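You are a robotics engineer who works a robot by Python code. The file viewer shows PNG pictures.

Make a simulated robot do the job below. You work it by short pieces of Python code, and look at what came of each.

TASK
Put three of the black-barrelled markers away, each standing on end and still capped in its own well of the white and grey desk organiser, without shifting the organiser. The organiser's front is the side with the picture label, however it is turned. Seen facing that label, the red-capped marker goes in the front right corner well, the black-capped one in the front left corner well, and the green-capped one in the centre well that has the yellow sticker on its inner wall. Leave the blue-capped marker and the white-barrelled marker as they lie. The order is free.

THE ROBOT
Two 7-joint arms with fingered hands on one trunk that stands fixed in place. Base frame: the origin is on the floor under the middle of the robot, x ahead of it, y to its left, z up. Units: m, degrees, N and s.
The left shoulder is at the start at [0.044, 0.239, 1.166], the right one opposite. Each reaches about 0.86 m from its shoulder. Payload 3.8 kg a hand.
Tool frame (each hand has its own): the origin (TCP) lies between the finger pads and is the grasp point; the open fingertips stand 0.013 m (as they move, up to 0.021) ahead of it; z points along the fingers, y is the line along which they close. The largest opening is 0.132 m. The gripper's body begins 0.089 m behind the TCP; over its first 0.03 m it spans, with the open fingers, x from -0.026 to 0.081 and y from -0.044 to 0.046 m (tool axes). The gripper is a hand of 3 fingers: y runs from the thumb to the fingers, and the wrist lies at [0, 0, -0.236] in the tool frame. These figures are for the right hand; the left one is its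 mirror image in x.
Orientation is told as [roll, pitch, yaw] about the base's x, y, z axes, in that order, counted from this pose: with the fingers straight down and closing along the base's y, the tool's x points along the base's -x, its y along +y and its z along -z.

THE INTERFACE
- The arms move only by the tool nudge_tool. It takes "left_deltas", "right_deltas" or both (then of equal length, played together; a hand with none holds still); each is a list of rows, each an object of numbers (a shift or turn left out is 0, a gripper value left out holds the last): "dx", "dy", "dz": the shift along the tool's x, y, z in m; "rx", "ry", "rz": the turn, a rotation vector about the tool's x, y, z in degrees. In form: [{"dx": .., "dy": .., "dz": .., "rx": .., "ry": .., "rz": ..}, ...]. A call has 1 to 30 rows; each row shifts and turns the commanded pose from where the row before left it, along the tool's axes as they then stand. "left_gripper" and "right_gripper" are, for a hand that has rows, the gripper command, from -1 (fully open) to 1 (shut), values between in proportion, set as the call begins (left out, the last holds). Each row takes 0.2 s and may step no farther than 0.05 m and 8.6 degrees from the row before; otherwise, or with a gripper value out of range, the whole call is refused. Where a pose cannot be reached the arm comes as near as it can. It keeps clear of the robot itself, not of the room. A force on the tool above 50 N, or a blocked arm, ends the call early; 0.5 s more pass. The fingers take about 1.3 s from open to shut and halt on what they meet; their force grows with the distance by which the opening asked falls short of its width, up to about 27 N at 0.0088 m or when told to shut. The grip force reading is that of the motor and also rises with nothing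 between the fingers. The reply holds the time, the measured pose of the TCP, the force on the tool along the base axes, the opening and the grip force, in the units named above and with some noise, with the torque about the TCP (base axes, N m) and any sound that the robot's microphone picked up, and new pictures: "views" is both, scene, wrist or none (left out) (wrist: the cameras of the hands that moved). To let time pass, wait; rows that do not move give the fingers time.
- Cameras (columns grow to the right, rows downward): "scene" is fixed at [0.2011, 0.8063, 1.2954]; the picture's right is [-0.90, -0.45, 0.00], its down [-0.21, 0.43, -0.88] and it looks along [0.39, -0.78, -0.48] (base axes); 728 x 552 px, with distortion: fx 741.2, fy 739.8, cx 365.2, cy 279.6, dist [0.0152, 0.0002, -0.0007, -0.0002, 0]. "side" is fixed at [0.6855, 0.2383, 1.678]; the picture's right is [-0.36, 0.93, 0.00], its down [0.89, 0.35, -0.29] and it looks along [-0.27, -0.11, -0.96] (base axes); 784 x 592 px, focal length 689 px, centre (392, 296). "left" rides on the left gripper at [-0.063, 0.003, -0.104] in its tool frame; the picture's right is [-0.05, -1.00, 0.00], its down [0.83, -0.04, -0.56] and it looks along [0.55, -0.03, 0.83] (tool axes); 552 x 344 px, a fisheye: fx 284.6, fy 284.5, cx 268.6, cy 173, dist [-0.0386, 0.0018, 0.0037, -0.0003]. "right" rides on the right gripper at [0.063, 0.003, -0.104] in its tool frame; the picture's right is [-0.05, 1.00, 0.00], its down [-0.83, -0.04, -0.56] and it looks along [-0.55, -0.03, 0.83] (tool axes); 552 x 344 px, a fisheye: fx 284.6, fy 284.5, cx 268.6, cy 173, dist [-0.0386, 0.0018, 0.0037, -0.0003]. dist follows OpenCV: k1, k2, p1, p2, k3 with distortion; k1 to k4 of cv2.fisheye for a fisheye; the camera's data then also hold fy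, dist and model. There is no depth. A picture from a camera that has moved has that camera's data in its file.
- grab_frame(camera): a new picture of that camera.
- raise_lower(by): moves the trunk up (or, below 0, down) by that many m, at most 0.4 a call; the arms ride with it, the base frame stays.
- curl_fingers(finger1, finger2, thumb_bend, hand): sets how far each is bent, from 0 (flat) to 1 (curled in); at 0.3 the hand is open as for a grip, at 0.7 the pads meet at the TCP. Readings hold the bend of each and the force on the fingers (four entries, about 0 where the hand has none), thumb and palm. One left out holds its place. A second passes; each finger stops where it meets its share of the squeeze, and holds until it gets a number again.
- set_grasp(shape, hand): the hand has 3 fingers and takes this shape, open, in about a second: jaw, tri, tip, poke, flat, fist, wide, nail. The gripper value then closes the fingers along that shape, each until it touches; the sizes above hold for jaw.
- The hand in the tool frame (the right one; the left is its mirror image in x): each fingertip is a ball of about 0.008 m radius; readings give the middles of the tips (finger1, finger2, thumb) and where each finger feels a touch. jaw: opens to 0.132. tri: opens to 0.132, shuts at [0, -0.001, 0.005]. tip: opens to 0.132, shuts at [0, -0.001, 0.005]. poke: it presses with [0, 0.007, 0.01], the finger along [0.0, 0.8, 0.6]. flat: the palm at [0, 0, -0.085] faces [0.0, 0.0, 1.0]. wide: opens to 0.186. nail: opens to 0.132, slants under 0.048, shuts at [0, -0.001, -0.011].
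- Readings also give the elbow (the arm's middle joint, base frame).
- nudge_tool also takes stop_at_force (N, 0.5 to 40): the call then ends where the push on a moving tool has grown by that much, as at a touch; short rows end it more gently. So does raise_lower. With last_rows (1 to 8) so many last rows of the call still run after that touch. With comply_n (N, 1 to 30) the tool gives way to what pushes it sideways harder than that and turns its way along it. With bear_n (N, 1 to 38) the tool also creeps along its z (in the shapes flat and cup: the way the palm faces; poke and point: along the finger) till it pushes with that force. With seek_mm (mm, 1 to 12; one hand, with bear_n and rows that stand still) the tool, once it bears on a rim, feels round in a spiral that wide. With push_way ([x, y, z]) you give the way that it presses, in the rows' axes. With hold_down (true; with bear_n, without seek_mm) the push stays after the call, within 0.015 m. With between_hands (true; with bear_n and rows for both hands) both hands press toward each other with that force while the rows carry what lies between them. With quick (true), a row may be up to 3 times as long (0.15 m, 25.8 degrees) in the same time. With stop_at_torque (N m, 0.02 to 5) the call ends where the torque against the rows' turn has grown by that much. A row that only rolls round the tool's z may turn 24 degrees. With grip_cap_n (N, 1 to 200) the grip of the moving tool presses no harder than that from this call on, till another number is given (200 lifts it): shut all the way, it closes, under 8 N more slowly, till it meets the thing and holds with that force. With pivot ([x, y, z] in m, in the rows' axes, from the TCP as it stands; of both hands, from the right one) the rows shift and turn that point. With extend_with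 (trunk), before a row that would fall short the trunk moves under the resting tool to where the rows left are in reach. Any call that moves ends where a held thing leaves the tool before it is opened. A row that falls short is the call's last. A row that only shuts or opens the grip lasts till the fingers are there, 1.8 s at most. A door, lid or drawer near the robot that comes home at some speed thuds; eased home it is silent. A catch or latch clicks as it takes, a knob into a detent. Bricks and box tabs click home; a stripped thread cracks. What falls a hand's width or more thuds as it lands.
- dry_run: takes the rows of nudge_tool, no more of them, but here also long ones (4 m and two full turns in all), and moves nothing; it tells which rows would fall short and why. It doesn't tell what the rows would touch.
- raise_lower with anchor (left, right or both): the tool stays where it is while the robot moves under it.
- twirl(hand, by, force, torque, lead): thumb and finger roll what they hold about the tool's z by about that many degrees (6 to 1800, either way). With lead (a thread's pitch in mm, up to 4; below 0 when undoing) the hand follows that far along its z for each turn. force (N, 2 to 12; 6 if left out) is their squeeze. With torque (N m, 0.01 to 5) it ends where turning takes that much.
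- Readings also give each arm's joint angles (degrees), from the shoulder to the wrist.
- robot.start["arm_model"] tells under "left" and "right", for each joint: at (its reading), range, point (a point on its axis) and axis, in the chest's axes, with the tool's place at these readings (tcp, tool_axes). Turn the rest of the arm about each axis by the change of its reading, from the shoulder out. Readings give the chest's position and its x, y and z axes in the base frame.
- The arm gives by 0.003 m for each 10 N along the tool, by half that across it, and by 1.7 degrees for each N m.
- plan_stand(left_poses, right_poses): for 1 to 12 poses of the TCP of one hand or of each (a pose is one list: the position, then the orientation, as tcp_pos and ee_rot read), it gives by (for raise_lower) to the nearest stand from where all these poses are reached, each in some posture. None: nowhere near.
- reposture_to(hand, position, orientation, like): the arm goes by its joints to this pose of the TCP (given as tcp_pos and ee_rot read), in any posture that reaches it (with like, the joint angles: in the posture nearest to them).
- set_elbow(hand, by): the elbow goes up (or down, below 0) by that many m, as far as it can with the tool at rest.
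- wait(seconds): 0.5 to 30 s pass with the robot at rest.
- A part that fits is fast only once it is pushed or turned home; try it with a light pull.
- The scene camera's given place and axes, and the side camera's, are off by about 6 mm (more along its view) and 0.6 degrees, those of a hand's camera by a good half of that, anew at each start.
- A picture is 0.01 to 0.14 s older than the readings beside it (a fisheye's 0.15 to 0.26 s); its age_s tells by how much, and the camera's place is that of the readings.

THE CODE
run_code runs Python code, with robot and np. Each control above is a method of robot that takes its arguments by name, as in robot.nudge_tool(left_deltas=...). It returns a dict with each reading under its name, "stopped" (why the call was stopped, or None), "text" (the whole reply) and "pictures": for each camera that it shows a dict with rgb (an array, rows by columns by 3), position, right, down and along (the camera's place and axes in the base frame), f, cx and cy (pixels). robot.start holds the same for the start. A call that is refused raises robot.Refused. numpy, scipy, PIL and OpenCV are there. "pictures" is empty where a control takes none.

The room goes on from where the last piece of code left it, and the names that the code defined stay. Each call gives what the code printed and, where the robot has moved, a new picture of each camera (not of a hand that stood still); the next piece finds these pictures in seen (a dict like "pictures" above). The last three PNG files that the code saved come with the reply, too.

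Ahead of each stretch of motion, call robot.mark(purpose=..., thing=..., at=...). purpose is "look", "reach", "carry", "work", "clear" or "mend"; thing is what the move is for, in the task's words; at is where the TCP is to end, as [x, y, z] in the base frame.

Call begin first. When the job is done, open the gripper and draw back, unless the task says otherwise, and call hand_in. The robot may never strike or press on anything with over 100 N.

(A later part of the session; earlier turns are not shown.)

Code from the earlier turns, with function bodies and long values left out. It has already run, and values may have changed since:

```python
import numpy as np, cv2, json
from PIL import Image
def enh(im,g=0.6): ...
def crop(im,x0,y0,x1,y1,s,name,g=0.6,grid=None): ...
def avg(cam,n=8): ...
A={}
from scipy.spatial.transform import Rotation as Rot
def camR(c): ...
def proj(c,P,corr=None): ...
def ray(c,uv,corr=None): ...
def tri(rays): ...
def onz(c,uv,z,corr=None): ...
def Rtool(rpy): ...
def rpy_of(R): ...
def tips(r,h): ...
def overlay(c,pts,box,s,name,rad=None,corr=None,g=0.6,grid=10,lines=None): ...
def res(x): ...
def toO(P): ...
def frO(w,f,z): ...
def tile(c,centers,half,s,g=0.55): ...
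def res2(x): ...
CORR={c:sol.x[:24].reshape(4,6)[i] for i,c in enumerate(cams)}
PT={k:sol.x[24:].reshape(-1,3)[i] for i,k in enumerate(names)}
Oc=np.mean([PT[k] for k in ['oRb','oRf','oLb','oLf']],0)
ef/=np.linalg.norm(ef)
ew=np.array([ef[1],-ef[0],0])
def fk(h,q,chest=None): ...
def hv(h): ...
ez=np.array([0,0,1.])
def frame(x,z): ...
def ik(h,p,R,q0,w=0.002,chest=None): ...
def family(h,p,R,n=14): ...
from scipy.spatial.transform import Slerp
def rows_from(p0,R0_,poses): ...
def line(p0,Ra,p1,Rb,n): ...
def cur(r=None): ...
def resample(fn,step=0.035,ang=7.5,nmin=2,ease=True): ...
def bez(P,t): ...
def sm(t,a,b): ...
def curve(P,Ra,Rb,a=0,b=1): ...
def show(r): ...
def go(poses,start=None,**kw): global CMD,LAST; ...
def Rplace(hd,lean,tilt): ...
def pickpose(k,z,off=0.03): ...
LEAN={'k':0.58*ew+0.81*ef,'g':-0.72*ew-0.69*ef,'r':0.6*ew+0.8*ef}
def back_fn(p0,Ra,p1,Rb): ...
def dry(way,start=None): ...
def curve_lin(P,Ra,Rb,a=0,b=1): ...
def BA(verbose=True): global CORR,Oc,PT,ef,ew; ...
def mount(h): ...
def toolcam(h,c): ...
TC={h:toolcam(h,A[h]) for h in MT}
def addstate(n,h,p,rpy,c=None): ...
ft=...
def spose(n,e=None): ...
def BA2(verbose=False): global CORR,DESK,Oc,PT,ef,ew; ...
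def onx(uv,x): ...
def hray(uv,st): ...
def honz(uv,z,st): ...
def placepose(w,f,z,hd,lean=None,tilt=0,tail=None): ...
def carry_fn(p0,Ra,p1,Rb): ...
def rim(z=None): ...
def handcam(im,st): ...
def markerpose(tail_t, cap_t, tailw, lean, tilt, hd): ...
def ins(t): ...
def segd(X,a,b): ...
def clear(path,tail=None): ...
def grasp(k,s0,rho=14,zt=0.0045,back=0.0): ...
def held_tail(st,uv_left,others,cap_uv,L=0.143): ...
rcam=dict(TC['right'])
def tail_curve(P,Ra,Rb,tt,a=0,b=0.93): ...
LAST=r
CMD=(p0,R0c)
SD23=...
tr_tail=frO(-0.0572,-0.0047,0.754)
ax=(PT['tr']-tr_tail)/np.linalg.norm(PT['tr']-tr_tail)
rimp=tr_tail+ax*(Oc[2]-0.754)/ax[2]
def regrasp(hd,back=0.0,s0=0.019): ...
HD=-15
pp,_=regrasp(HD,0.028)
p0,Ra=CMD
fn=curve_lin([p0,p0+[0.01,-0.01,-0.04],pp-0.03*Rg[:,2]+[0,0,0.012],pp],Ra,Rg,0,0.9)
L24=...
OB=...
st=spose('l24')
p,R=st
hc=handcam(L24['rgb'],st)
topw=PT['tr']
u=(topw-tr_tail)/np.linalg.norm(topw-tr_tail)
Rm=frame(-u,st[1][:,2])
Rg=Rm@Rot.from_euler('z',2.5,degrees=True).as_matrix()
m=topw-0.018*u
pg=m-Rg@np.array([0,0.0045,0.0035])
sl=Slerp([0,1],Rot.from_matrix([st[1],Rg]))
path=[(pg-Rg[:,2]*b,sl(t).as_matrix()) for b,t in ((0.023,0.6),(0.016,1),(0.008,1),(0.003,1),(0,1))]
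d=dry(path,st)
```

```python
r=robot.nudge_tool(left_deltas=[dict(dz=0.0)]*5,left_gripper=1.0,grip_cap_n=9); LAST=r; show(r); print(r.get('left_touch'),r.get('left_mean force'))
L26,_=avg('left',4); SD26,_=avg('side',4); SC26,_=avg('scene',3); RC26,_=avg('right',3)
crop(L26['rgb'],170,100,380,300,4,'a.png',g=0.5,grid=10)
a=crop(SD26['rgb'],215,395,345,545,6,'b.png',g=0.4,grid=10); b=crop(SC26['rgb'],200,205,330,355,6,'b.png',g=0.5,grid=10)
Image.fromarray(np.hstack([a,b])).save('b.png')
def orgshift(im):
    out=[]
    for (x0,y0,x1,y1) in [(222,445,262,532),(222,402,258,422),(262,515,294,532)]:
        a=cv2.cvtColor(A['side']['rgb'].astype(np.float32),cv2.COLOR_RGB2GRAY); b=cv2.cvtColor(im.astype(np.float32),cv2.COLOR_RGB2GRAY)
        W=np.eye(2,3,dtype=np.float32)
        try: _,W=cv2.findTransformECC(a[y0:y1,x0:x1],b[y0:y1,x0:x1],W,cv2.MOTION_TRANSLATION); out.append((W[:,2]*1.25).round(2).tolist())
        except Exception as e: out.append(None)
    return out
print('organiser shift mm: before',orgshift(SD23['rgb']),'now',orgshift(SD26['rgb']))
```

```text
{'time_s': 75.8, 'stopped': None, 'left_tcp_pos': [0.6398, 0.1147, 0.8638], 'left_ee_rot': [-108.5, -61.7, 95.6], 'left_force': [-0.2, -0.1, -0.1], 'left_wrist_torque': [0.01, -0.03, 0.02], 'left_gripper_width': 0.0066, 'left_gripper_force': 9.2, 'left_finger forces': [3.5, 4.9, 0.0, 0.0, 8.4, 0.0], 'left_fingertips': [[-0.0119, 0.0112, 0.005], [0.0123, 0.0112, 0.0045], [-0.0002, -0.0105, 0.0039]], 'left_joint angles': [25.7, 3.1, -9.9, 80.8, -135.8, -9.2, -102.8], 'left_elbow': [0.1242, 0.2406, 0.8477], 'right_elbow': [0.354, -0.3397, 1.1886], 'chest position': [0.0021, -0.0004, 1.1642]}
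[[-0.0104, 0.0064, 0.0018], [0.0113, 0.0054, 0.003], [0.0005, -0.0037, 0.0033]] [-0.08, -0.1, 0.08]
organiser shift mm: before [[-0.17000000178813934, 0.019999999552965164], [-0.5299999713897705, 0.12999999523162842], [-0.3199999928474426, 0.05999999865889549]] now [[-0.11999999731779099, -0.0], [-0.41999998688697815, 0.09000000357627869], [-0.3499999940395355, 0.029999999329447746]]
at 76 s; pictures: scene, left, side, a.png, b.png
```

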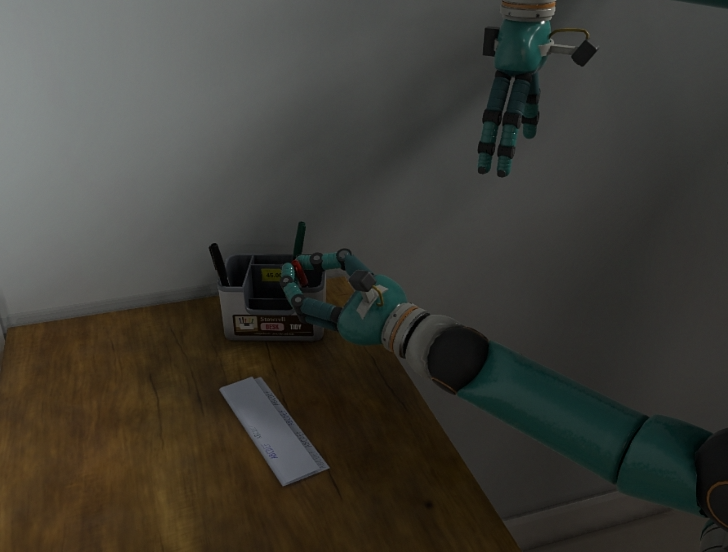

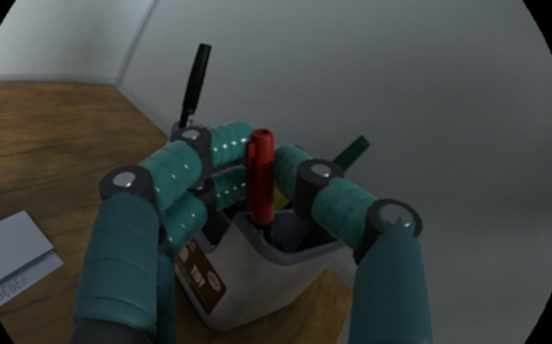

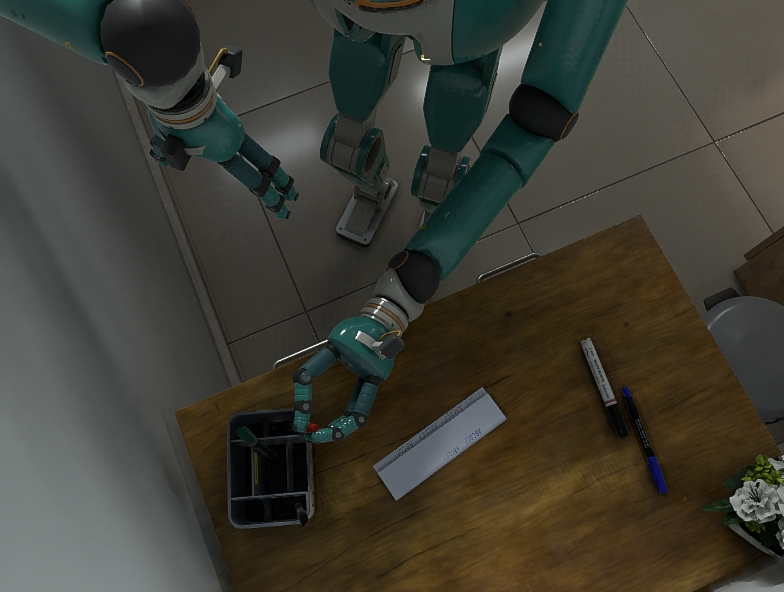

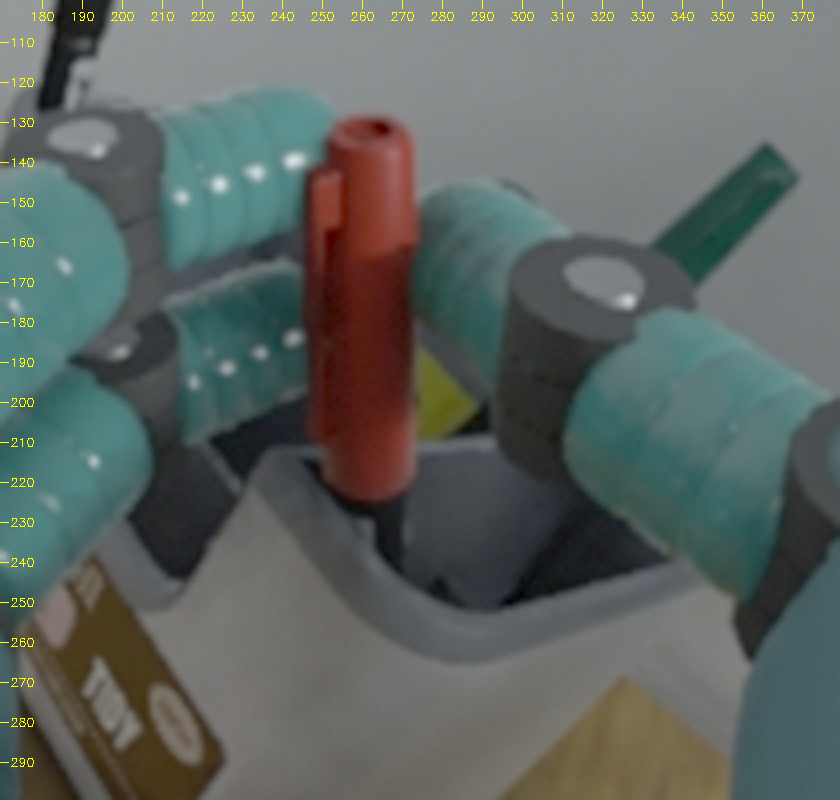

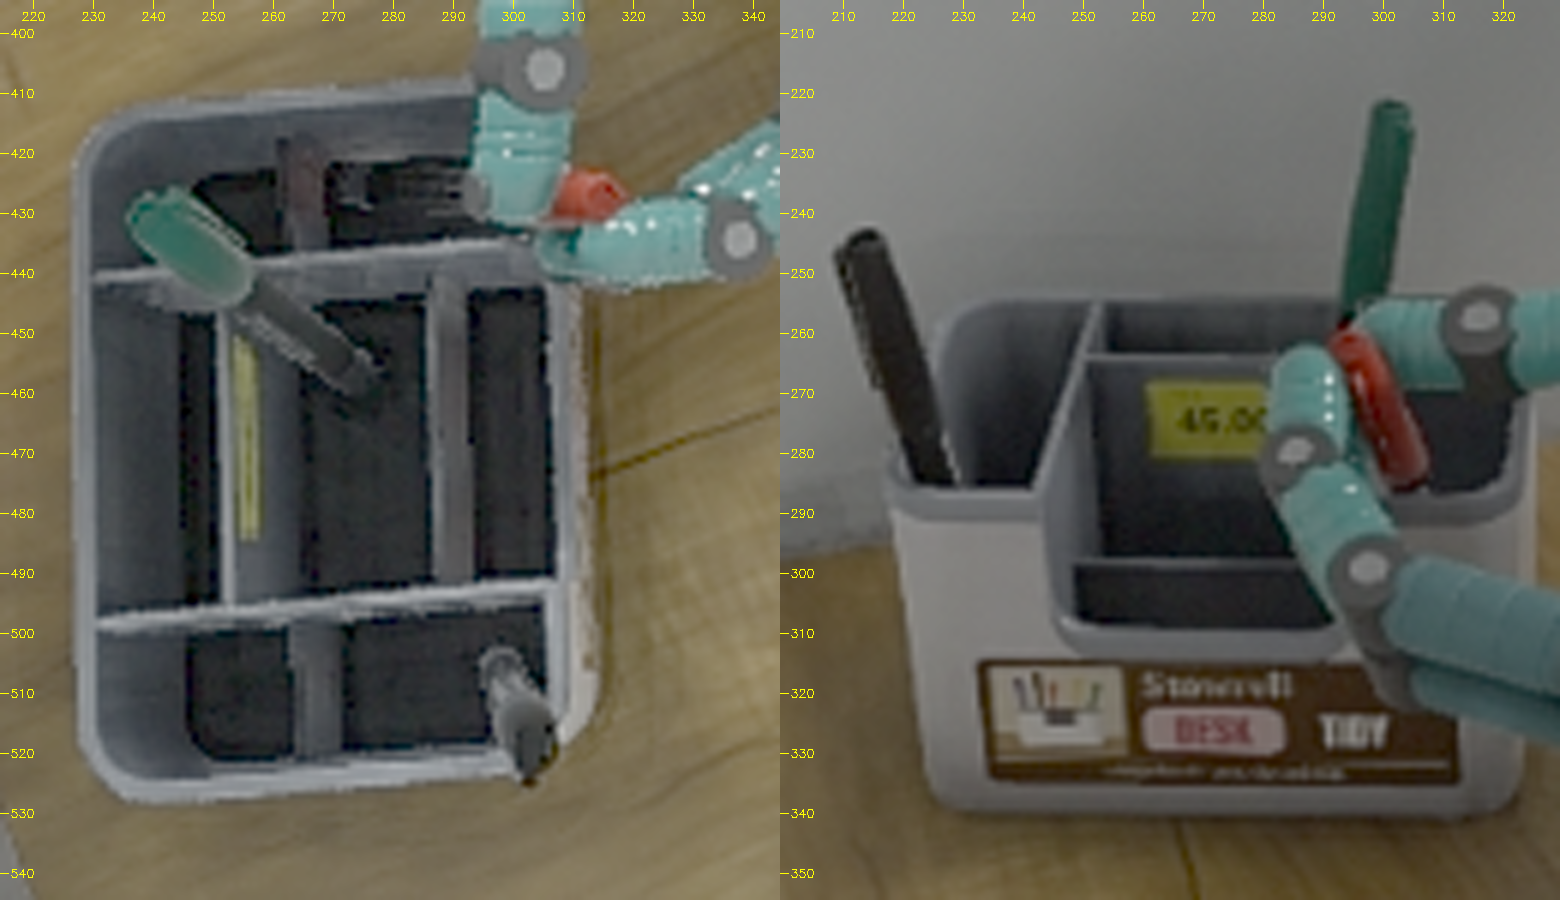

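```python
st=(pg,Rg); CMD=st
topw=tri([hray((262.3,131.5),st)]*2+[ray(A['side'],(314.8,426.8),CORR['side']),ray(A['scene'],(294.3,262),CORR['scene'])])
tailw=tr_tail.copy(); tailw[2]=0.7555
tailw=topw+(tailw-topw)/np.linalg.norm(tailw-topw)*0.143
ct=Rg.T@(topw-pg); tt=Rg.T@(tailw-pg); print(toO(topw).round(4),toO(tailw).round(4),ct.round(4),tt.round(4))
def rimpt(p,R):
    a=p+R@tt; b=p+R@ct; return toO(a+(b-a)*(Oc[2]-a[2])/(b[2]-a[2]))
print('rim now',rimpt(*st).round(4))
HD=-24; t1=frO(-0.0502,0.0268,0.757); LEAN['r']=0.64*ew+0.77*ef
low=markerpose(tt,ct,t1,LEAN['r'],7.5,HD); sl=Slerp([0,1],Rot.from_matrix([Rg,low[1]]))
def upr(t):
    R=sl(t).as_matrix(); return tailw+(t1-tailw)*t+ez*0.005*np.sin(np.pi*t**0.6)-R@tt,R
for t in np.linspace(0,1,7): p,R=upr(t); print(toO(p+R@tt).round(4),rimpt(p,R).round(4))
path=resample(upr,step=0.006,ang=3.5); d=dry(path,st); print(len(path),d,clear(path))
if d.startswith('every'):
    r=go(path,st); print(r.get('left_touch'))
    L27,_=avg('left',4); SD27,_=avg('side',4); SC27,_=avg('scene',3); RC27,_=avg('right',3)
    crop(L27['rgb'],190,110,350,290,5,'a.png',g=0.45,grid=10)
    a=crop(SD27['rgb'],255,395,345,465,8,'b.png',g=0.4,grid=10); b=crop(SC27['rgb'],260,225,350,295,8,'b.png',g=0.5,grid=10)
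    Image.fromarray(np.hstack([a,b])).save('b.png')
    crop(RC27['rgb'],340,190,430,270,8,'c.png',g=0.5,grid=10)
    print(orgshift(SD27['rgb']))
```

```text
[-0.0362  0.0644  0.8791] [-0.0574 -0.0045  0.7556] [-0.0177  0.0013 -0.0014] [ 0.1251 -0.0017  0.0037]
rim now [-0.0442  0.0384  0.8325]
[-0.0574 -0.0045  0.7556] [-0.0442  0.0384  0.8325]
[-5.620e-02  7.000e-04  7.602e-01] [-0.0445  0.0347  0.8325]
[-0.055   0.0059  0.761 ] [-0.0444  0.0337  0.8325]
[-0.0538  0.0112  0.7607] [-0.0441  0.0336  0.8325]
[-0.0526  0.0164  0.7597] [-0.0439  0.0338  0.8325]
[-0.0514  0.0216  0.7584] [-0.0438  0.0341  0.8325]
[-0.0502  0.0268  0.757 ] [-0.0438  0.0344  0.8325]
10 every row is in reach {'organiser': np.float64(0.01), 'right_hand': np.float64(0.141), 'standing': np.float64(0.027), 'desk': np.float64(0.031)}
{'time_s': 78.1, 'stopped': None, 'left_tcp_pos': [0.6449, 0.0989, 0.8796], 'left_ee_rot': [-81.9, -83.6, 57.6], 'left_force': [0.0, -0.4, 0.1], 'left_wrist_torque': [-0.02, -0.01, 0.03], 'left_gripper_width': 0.0063, 'left_gripper_force': 9.5, 'left_finger forces': [3.2, 4.5, 0.0, 0.1, 7.9, 0.0], 'left_fingertips': [[-0.0123, 0.0116, 0.0053], [0.0114, 0.012, 0.0047], [-0.0002, -0.0105, 0.0039]], 'left_joint angles': [28.6, 11.9, -11.2, 88.3, -139.6, 12.1, -109.1], 'left_elbow': [0.1453, 0.2882, 0.8608], 'right_elbow': [0.354, -0.3397, 1.1886], 'chest position': [0.002, -0.0005, 1.1642]}
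[[-0.0114, 0.0054, 0.0016], [0.0112, 0.006, 0.0026], [0.0012, -0.0044, 0.0031]]
[[-0.12999999523162842, 0.009999999776482582], [-0.3100000023841858, -0.07000000029802322], [-0.2800000011920929, 0.07999999821186066]]
at 78 s; pictures: scene, left, side, a.png, b.png, c.png
```

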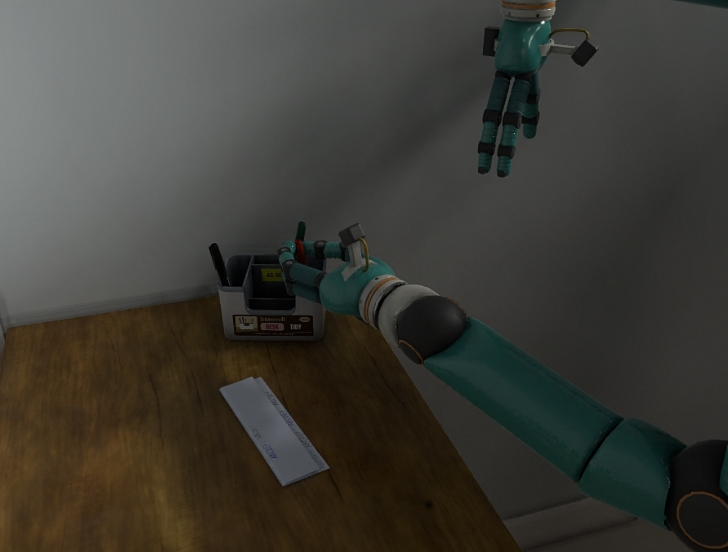

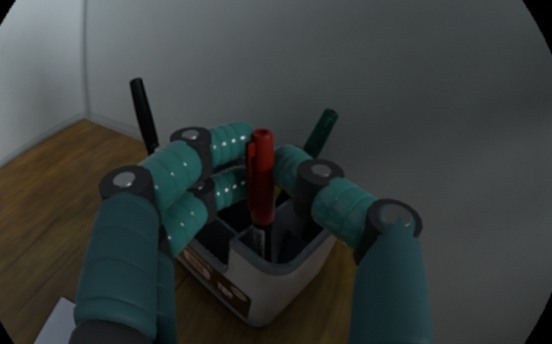

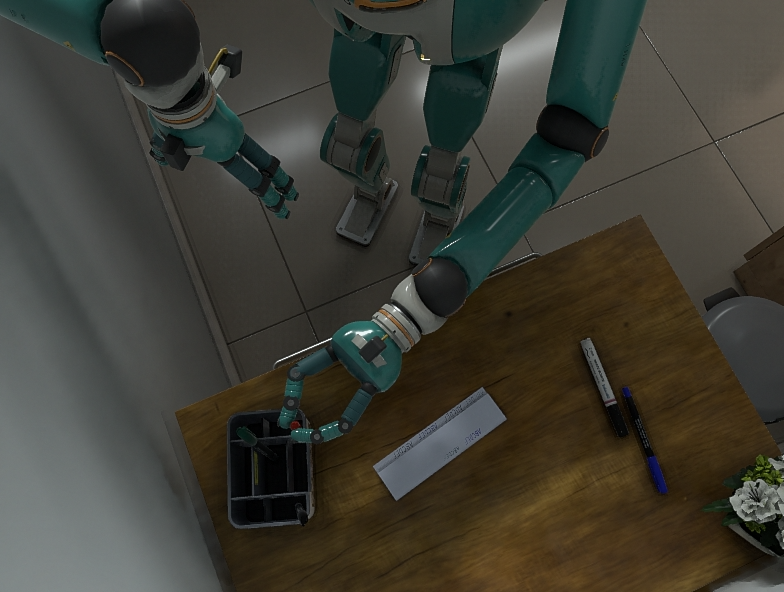

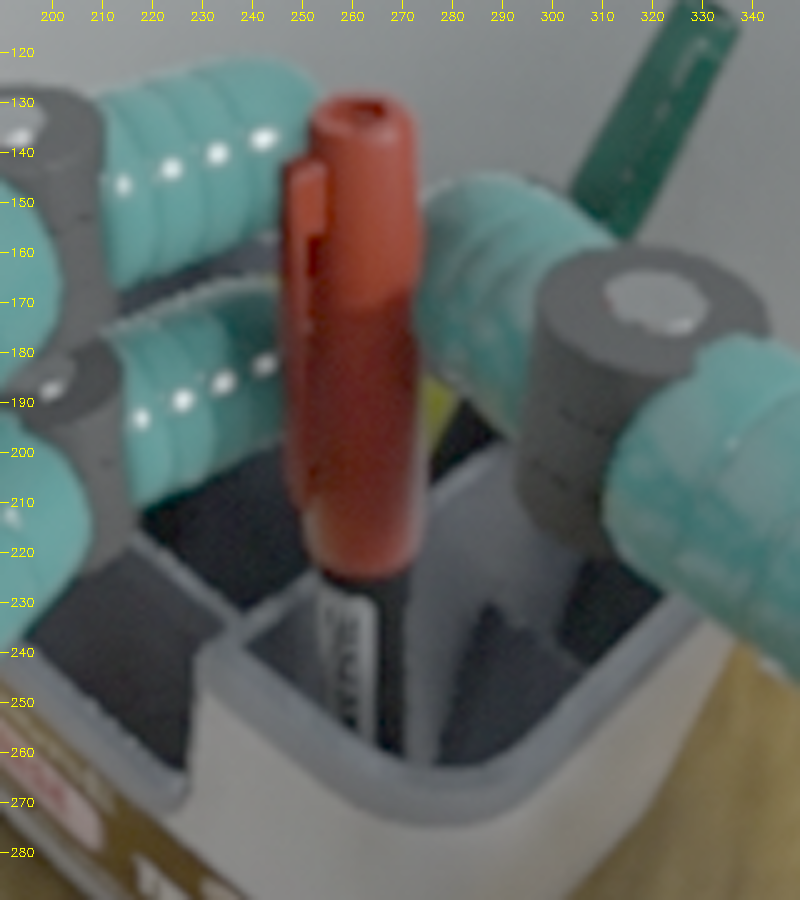

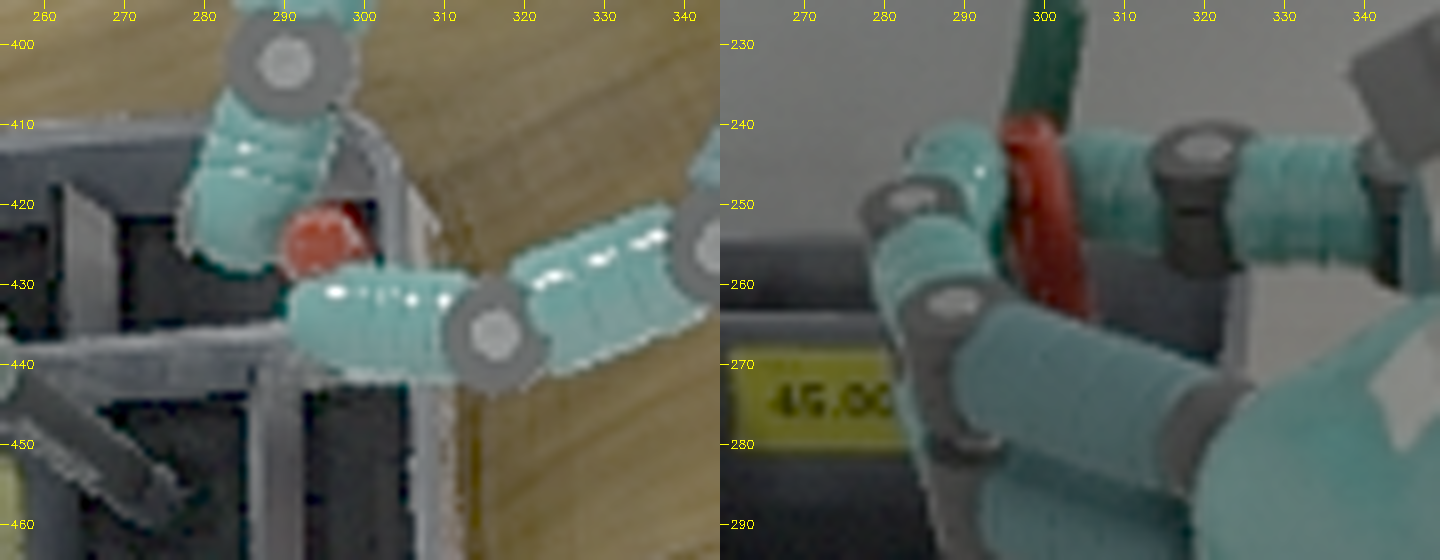

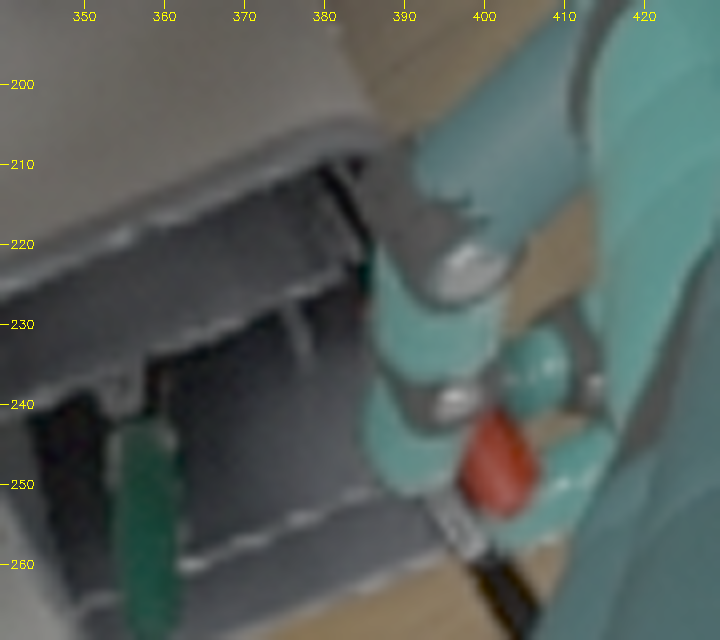

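```python
st=CMD
topm=tri([ray(A['side'],(294.3,425),CORR['side']),ray(A['scene'],(297.8,240),CORR['scene']),ray(rcam,(402.3,251.5),CORR['right'])])
print('top measured',toO(topm).round(4),'predicted',toO(st[0]+st[1]@ct).round(4))
addstate('l27','left',LAST['left_tcp_pos'],LAST['left_ee_rot'],L27)
err=topm-(st[0]+st[1]@ct); err[2]=0; st=(st[0]+0.7*err,st[1]); print('rim now',rimpt(*st).round(4),'tail',toO(st[0]+st[1]@tt).round(4))
tl=frO(-0.0500,0.0275,0.7555); rp=frO(-0.0420,0.0372,Oc[2]); v=rp-tl; tilt=np.degrees(np.arctan2(np.hypot(v[0],v[1]),v[2])); print('tilt',tilt)
low=markerpose(tt,ct,tl,np.r_[v[:2],0],tilt,HD)
path=line(*st,*low,2); down=[(low[0]-ez*0.0007*i,low[1]) for i in range(1,9)]
d=dry(path+down,st); print(d)
if d.startswith('every'):
    r=go(path+down,st,stop_at_force=1.5,grip_cap_n=5)
    print(r.get('left_touch'))
    L28,_=avg('left',4); SD28,_=avg('side',3)
    crop(L28['rgb'],190,110,350,290,5,'a.png',g=0.45,grid=10); print(orgshift(SD28['rgb']))
```

```text
top measured [-0.039   0.0415  0.8963] predicted [-0.0383  0.0412  0.8988]
rim now [-0.0443  0.0347  0.8325] tail [-0.0507  0.027   0.757 ]
tilt 9.269413614892882
every row is in reach
{'time_s': 80.1, 'stopped': "stopped in row 7 (left hand): the force on the tool changed by as much as was asked; the commanded pose now lies on the row's line, as far along as the tool got", 'left_tcp_pos': [0.647, 0.1026, 0.8764], 'left_ee_rot': [-85.3, -81.9, 61.1], 'left_force': [0.2, 0.2, 1.2], 'left_wrist_torque': [-0.02, -0.03, -0.02], 'left_gripper_width': 0.0063, 'left_gripper_force': 5.0, 'left_finger forces': [2.0, 2.6, 0.0, 0.0, 4.7, 0.0], 'left_fingertips': [[-0.0123, 0.0116, 0.0053], [0.0114, 0.012, 0.0047], [-0.0002, -0.0105, 0.0043]], 'left_joint angles': [28.9, 12.8, -11.7, 87.1, -137.8, 10.7, -108.4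], 'left_elbow': [0.1506, 0.292, 0.862], 'right_elbow': [0.354, -0.3397, 1.1886], 'chest position': [0.002, -0.0004, 1.1642]}
[[-0.0112, 0.0061, 0.0024], [0.0113, 0.0049, 0.0041], [0.0016, -0.004, 0.003]]
[[-0.1599999964237213, 0.03999999910593033], [-0.18000000715255737, -0.10999999940395355], [-0.4099999964237213, 0.05000000074505806]]
at 80 s; pictures: scene, left, side, a.png
```

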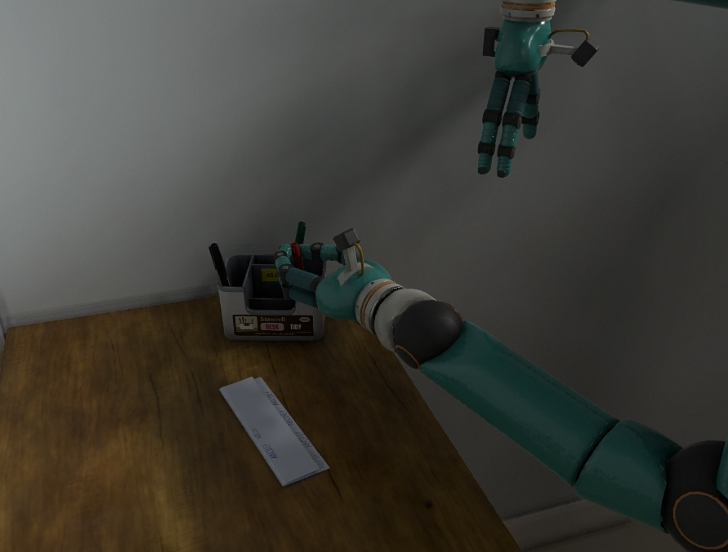

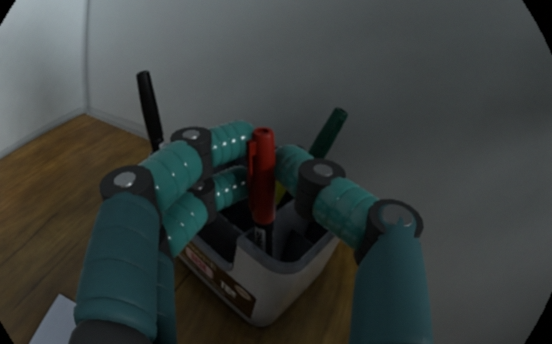

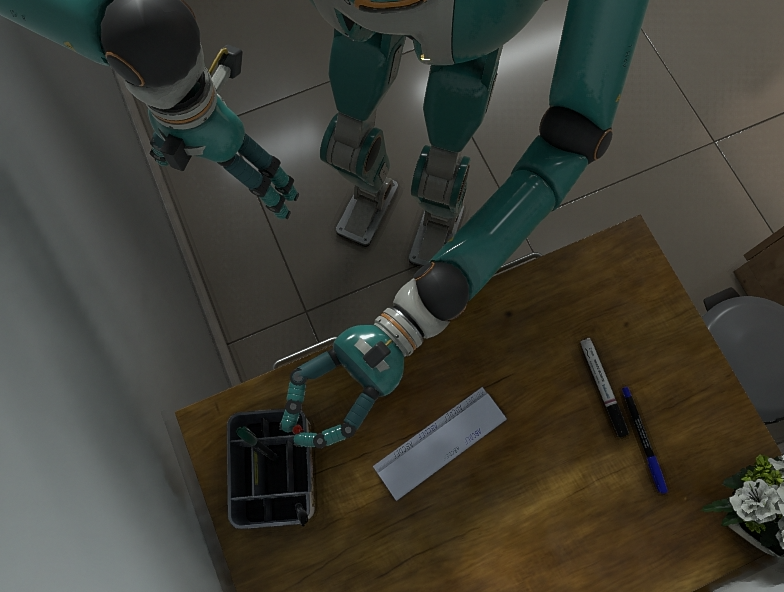

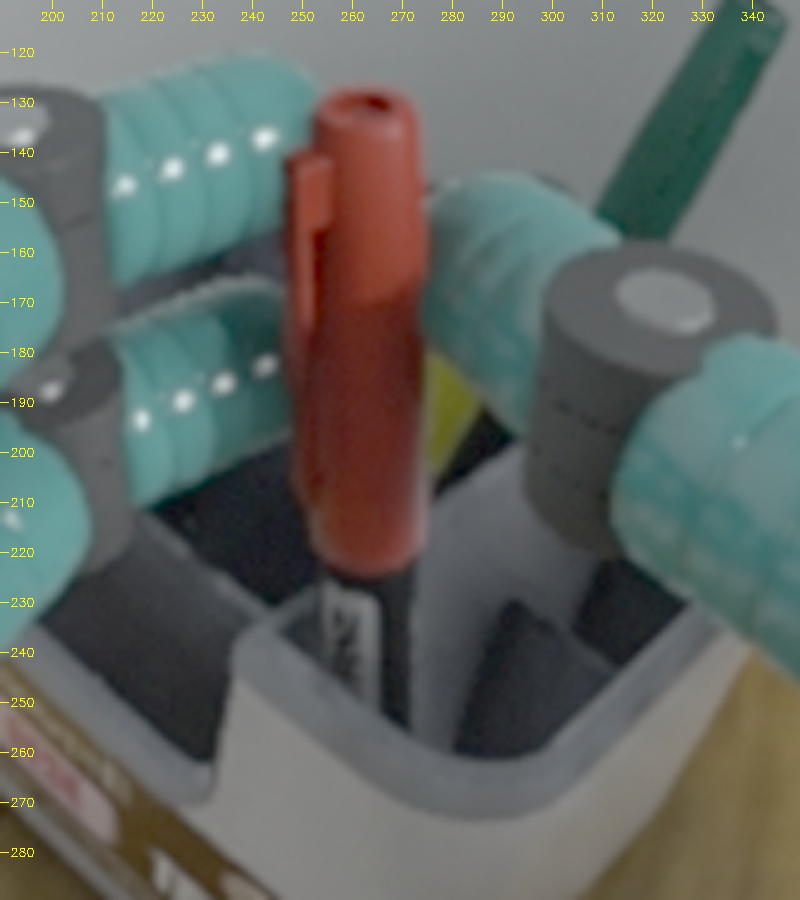

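```python
p0=low[0]-ez*0.003; R0c=low[1]; CMD=(p0,R0c)
zh=R0c[:,2].copy(); zh[2]=0; zh/=np.linalg.norm(zh)
back=[(p0,R0c)]*4+[(p0-zh*d+ez*h,R0c) for d,h in ((0.008,0.002),(0.024,0.007),(0.042,0.014))]
robot.mark(purpose="clear",thing="red-capped marker",at=[float(x) for x in back[-1][0]])
d=dry(back,CMD); print(d,clear(back))
if d.startswith('every'):
    go(back,CMD,left_gripper=0.45)
    L29,_=avg('left',3); SD29,_=avg('side',4); SC29,_=avg('scene',3)
    crop(L29['rgb'],110,60,400,320,3,'a.png',g=0.5,grid=10)
    a=crop(SD29['rgb'],215,395,345,545,6,'b.png',g=0.45,grid=10); b=crop(SC29['rgb'],200,205,330,355,6,'b.png',g=0.5,grid=10)
    Image.fromarray(np.hstack([a,b])).save('b.png')
```

```text
every row is in reach {'organiser': np.float64(0.019), 'right_hand': np.float64(0.132), 'standing': np.float64(0.029), 'desk': np.float64(0.069)}
{'time_s': 83.1, 'stopped': None, 'left_tcp_pos': [0.6096, 0.1213, 0.8906], 'left_ee_rot': [-85.1, -81.8, 60.9], 'left_force': [0.4, 0.7, 0.0], 'left_wrist_torque': [0.0, 0.03, 0.0], 'left_gripper_width': 0.0356, 'left_gripper_force': 0.1, 'left_finger forces': [0.1, 0.1, 0.0, 0.0, 0.0, 0.0], 'left_fingertips': [[-0.0126, 0.0258, 0.0054], [0.0115, 0.025, 0.0046], [0.0001, -0.0272, 0.0038]], 'left_joint angles': [22.1, 12.4, -8.8, 98.0, -140.0, 16.2, -107.6], 'left_elbow': [0.1093, 0.2936, 0.8483], 'right_elbow': [0.354, -0.3397, 1.1886], 'chest position': [0.0022, -0.0005, 1.1642]}
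at 83 s; pictures: scene, left, side, a.png, b.png
```

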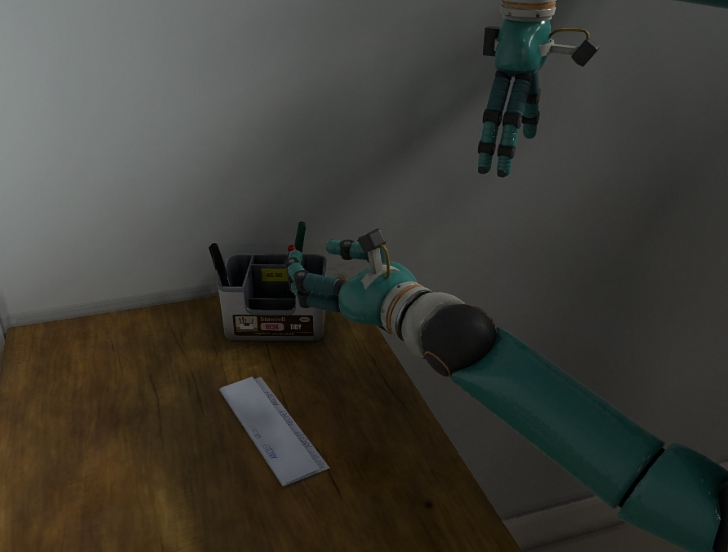

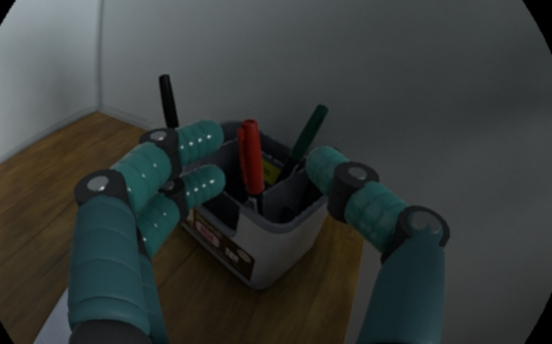

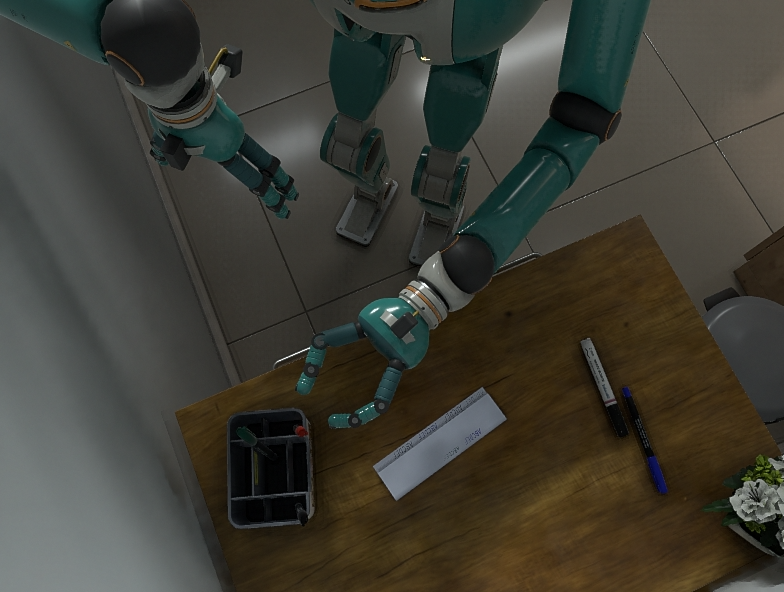

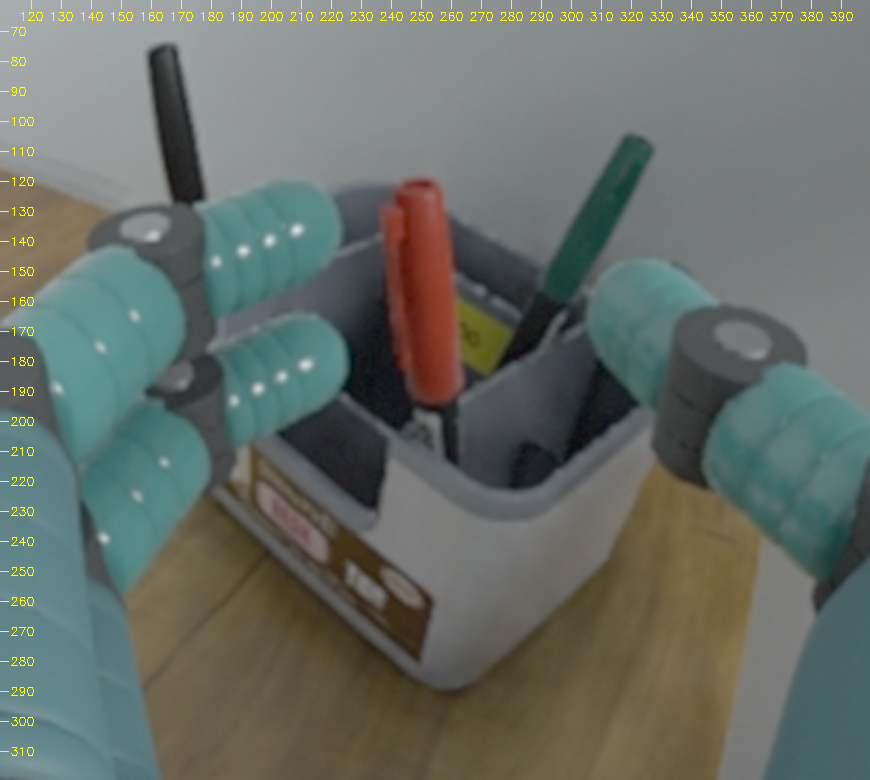

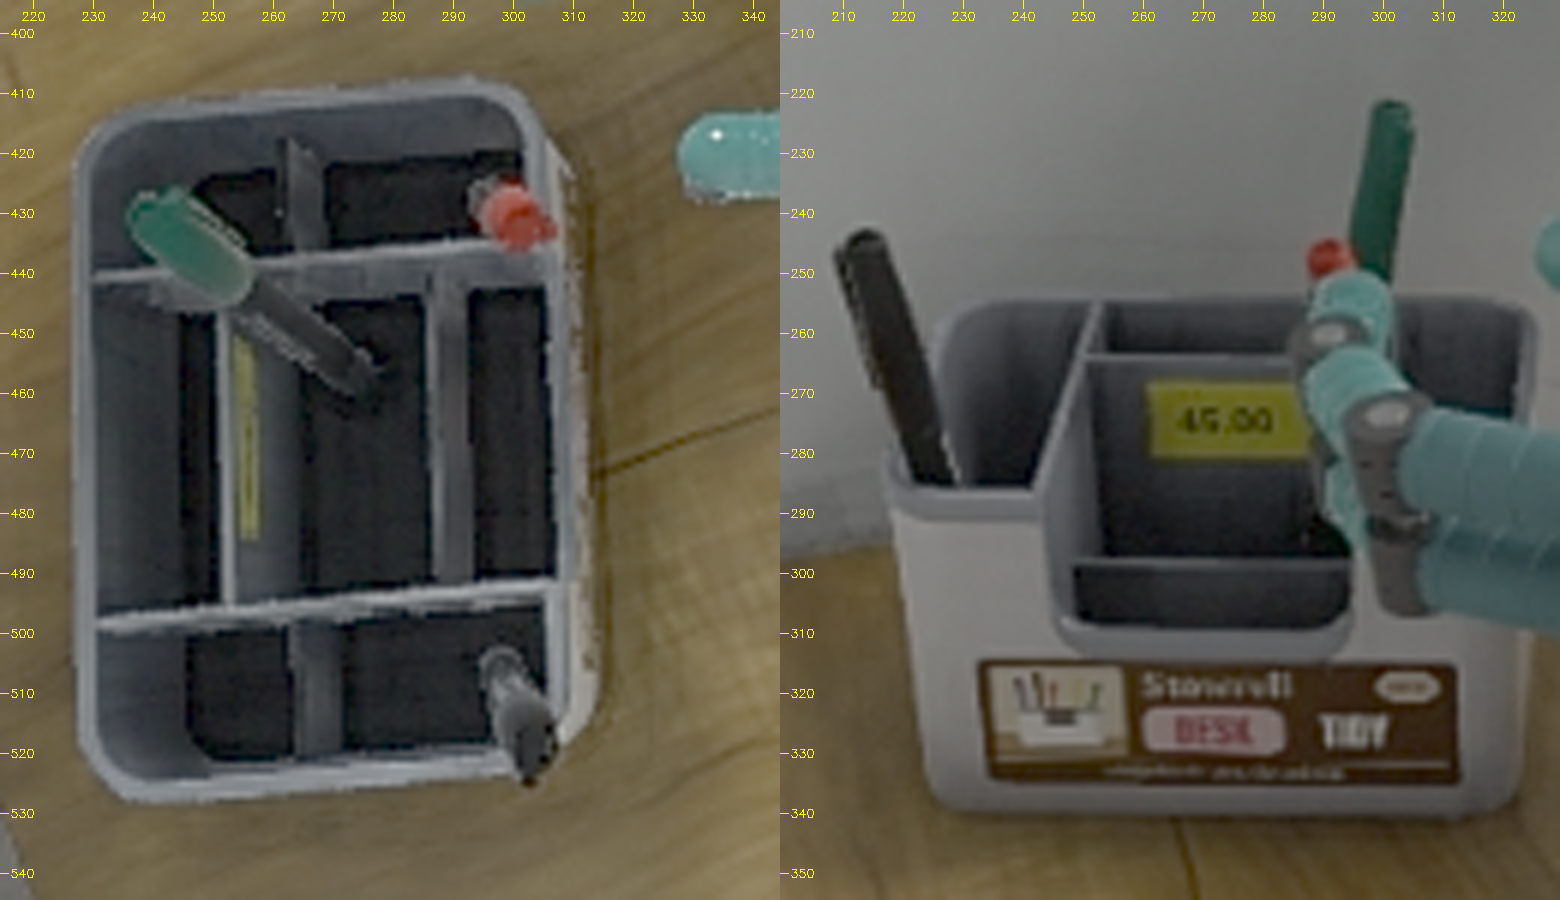

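```python
p0,Ra=CMD; p1=p0+[-0.075,0.065,0.10]
path=resample(curve_lin([p0,p0+[-0.04,0.025,0.025],p1],Ra,Ra),step=0.03)
d=dry(path,CMD); print(len(path),d,clear(path))
if d.startswith('every'):
    robot.mark(purpose="clear",thing="red-capped marker",at=[float(x) for x in p1])
    go(path,CMD,left_gripper=-1.0,grip_cap_n=200)
    L30,_=avg('left',3); SD30,_=avg('side',5); SC30,_=avg('scene',4)
    crop(L30['rgb'],150,110,370,310,4,'a.png',g=0.5,grid=10)
    a=crop(SD30['rgb'],215,395,345,545,6,'b.png',g=0.45,grid=10); b=crop(SC30['rgb'],200,205,330,355,6,'b.png',g=0.5,grid=10)
    Image.fromarray(np.hstack([a,b])).save('b.png')
    print('organiser shift mm',orgshift(SD30['rgb']))
    top=tri([ray(A['side'],(301,432),CORR['side']),ray(A['scene'],(291,246),CORR['scene'])]); b=onz(A['side'],(296.5,427.5),0.754,CORR['side']); v=top-b
    print('red',toO(top).round(4),toO(b).round(4),np.linalg.norm(v).round(4),np.degrees(np.arccos(v[2]/np.linalg.norm(v))).round(1))
    Image.fromarray(np.hstack([crop(X['rgb'],360,325,690,510,2,'c.png') for X in (A['side'],SD30)])).save('c.png')
```

```text
7 every row is in reach {'organiser': np.float64(0.056), 'right_hand': np.float64(0.107), 'standing': np.float64(0.08), 'desk': np.float64(0.089)}
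{'time_s': 84.9, 'stopped': None, 'left_tcp_pos': [0.5343, 0.1851, 0.9903], 'left_ee_rot': [-84.9, -82.0, 60.7], 'left_force': [0.0, 0.4, -0.6], 'left_wrist_torque': [0.0, 0.01, 0.02], 'left_gripper_width': 0.1302, 'left_gripper_force': 0.1, 'left_finger forces': [0.0, 0.0, 0.0, 0.1, 0.1, 0.0], 'left_fingertips': [[-0.0123, 0.0743, 0.0058], [0.0122, 0.0742, 0.005], [0.0001, -0.0744, 0.0038]], 'left_joint angles': [13.6, 16.1, 2.5, 125.3, -141.2, 36.8, -98.0], 'left_elbow': [0.0634, 0.326, 0.8482], 'right_elbow': [0.354, -0.3397, 1.1886], 'chest position': [0.0021, -0.0004, 1.1642]}
organiser shift mm [[-0.18000000715255737, -0.009999999776482582], [-0.4699999988079071, 0.11999999731779099], [-0.3700000047683716, 0.05999999865889549]]
red [-0.0309  0.0493  0.8927] [-0.052   0.0266  0.754 ] 0.1421 12.6
at 85 s; pictures: scene, left, side, a.png, b.png, c.png
```

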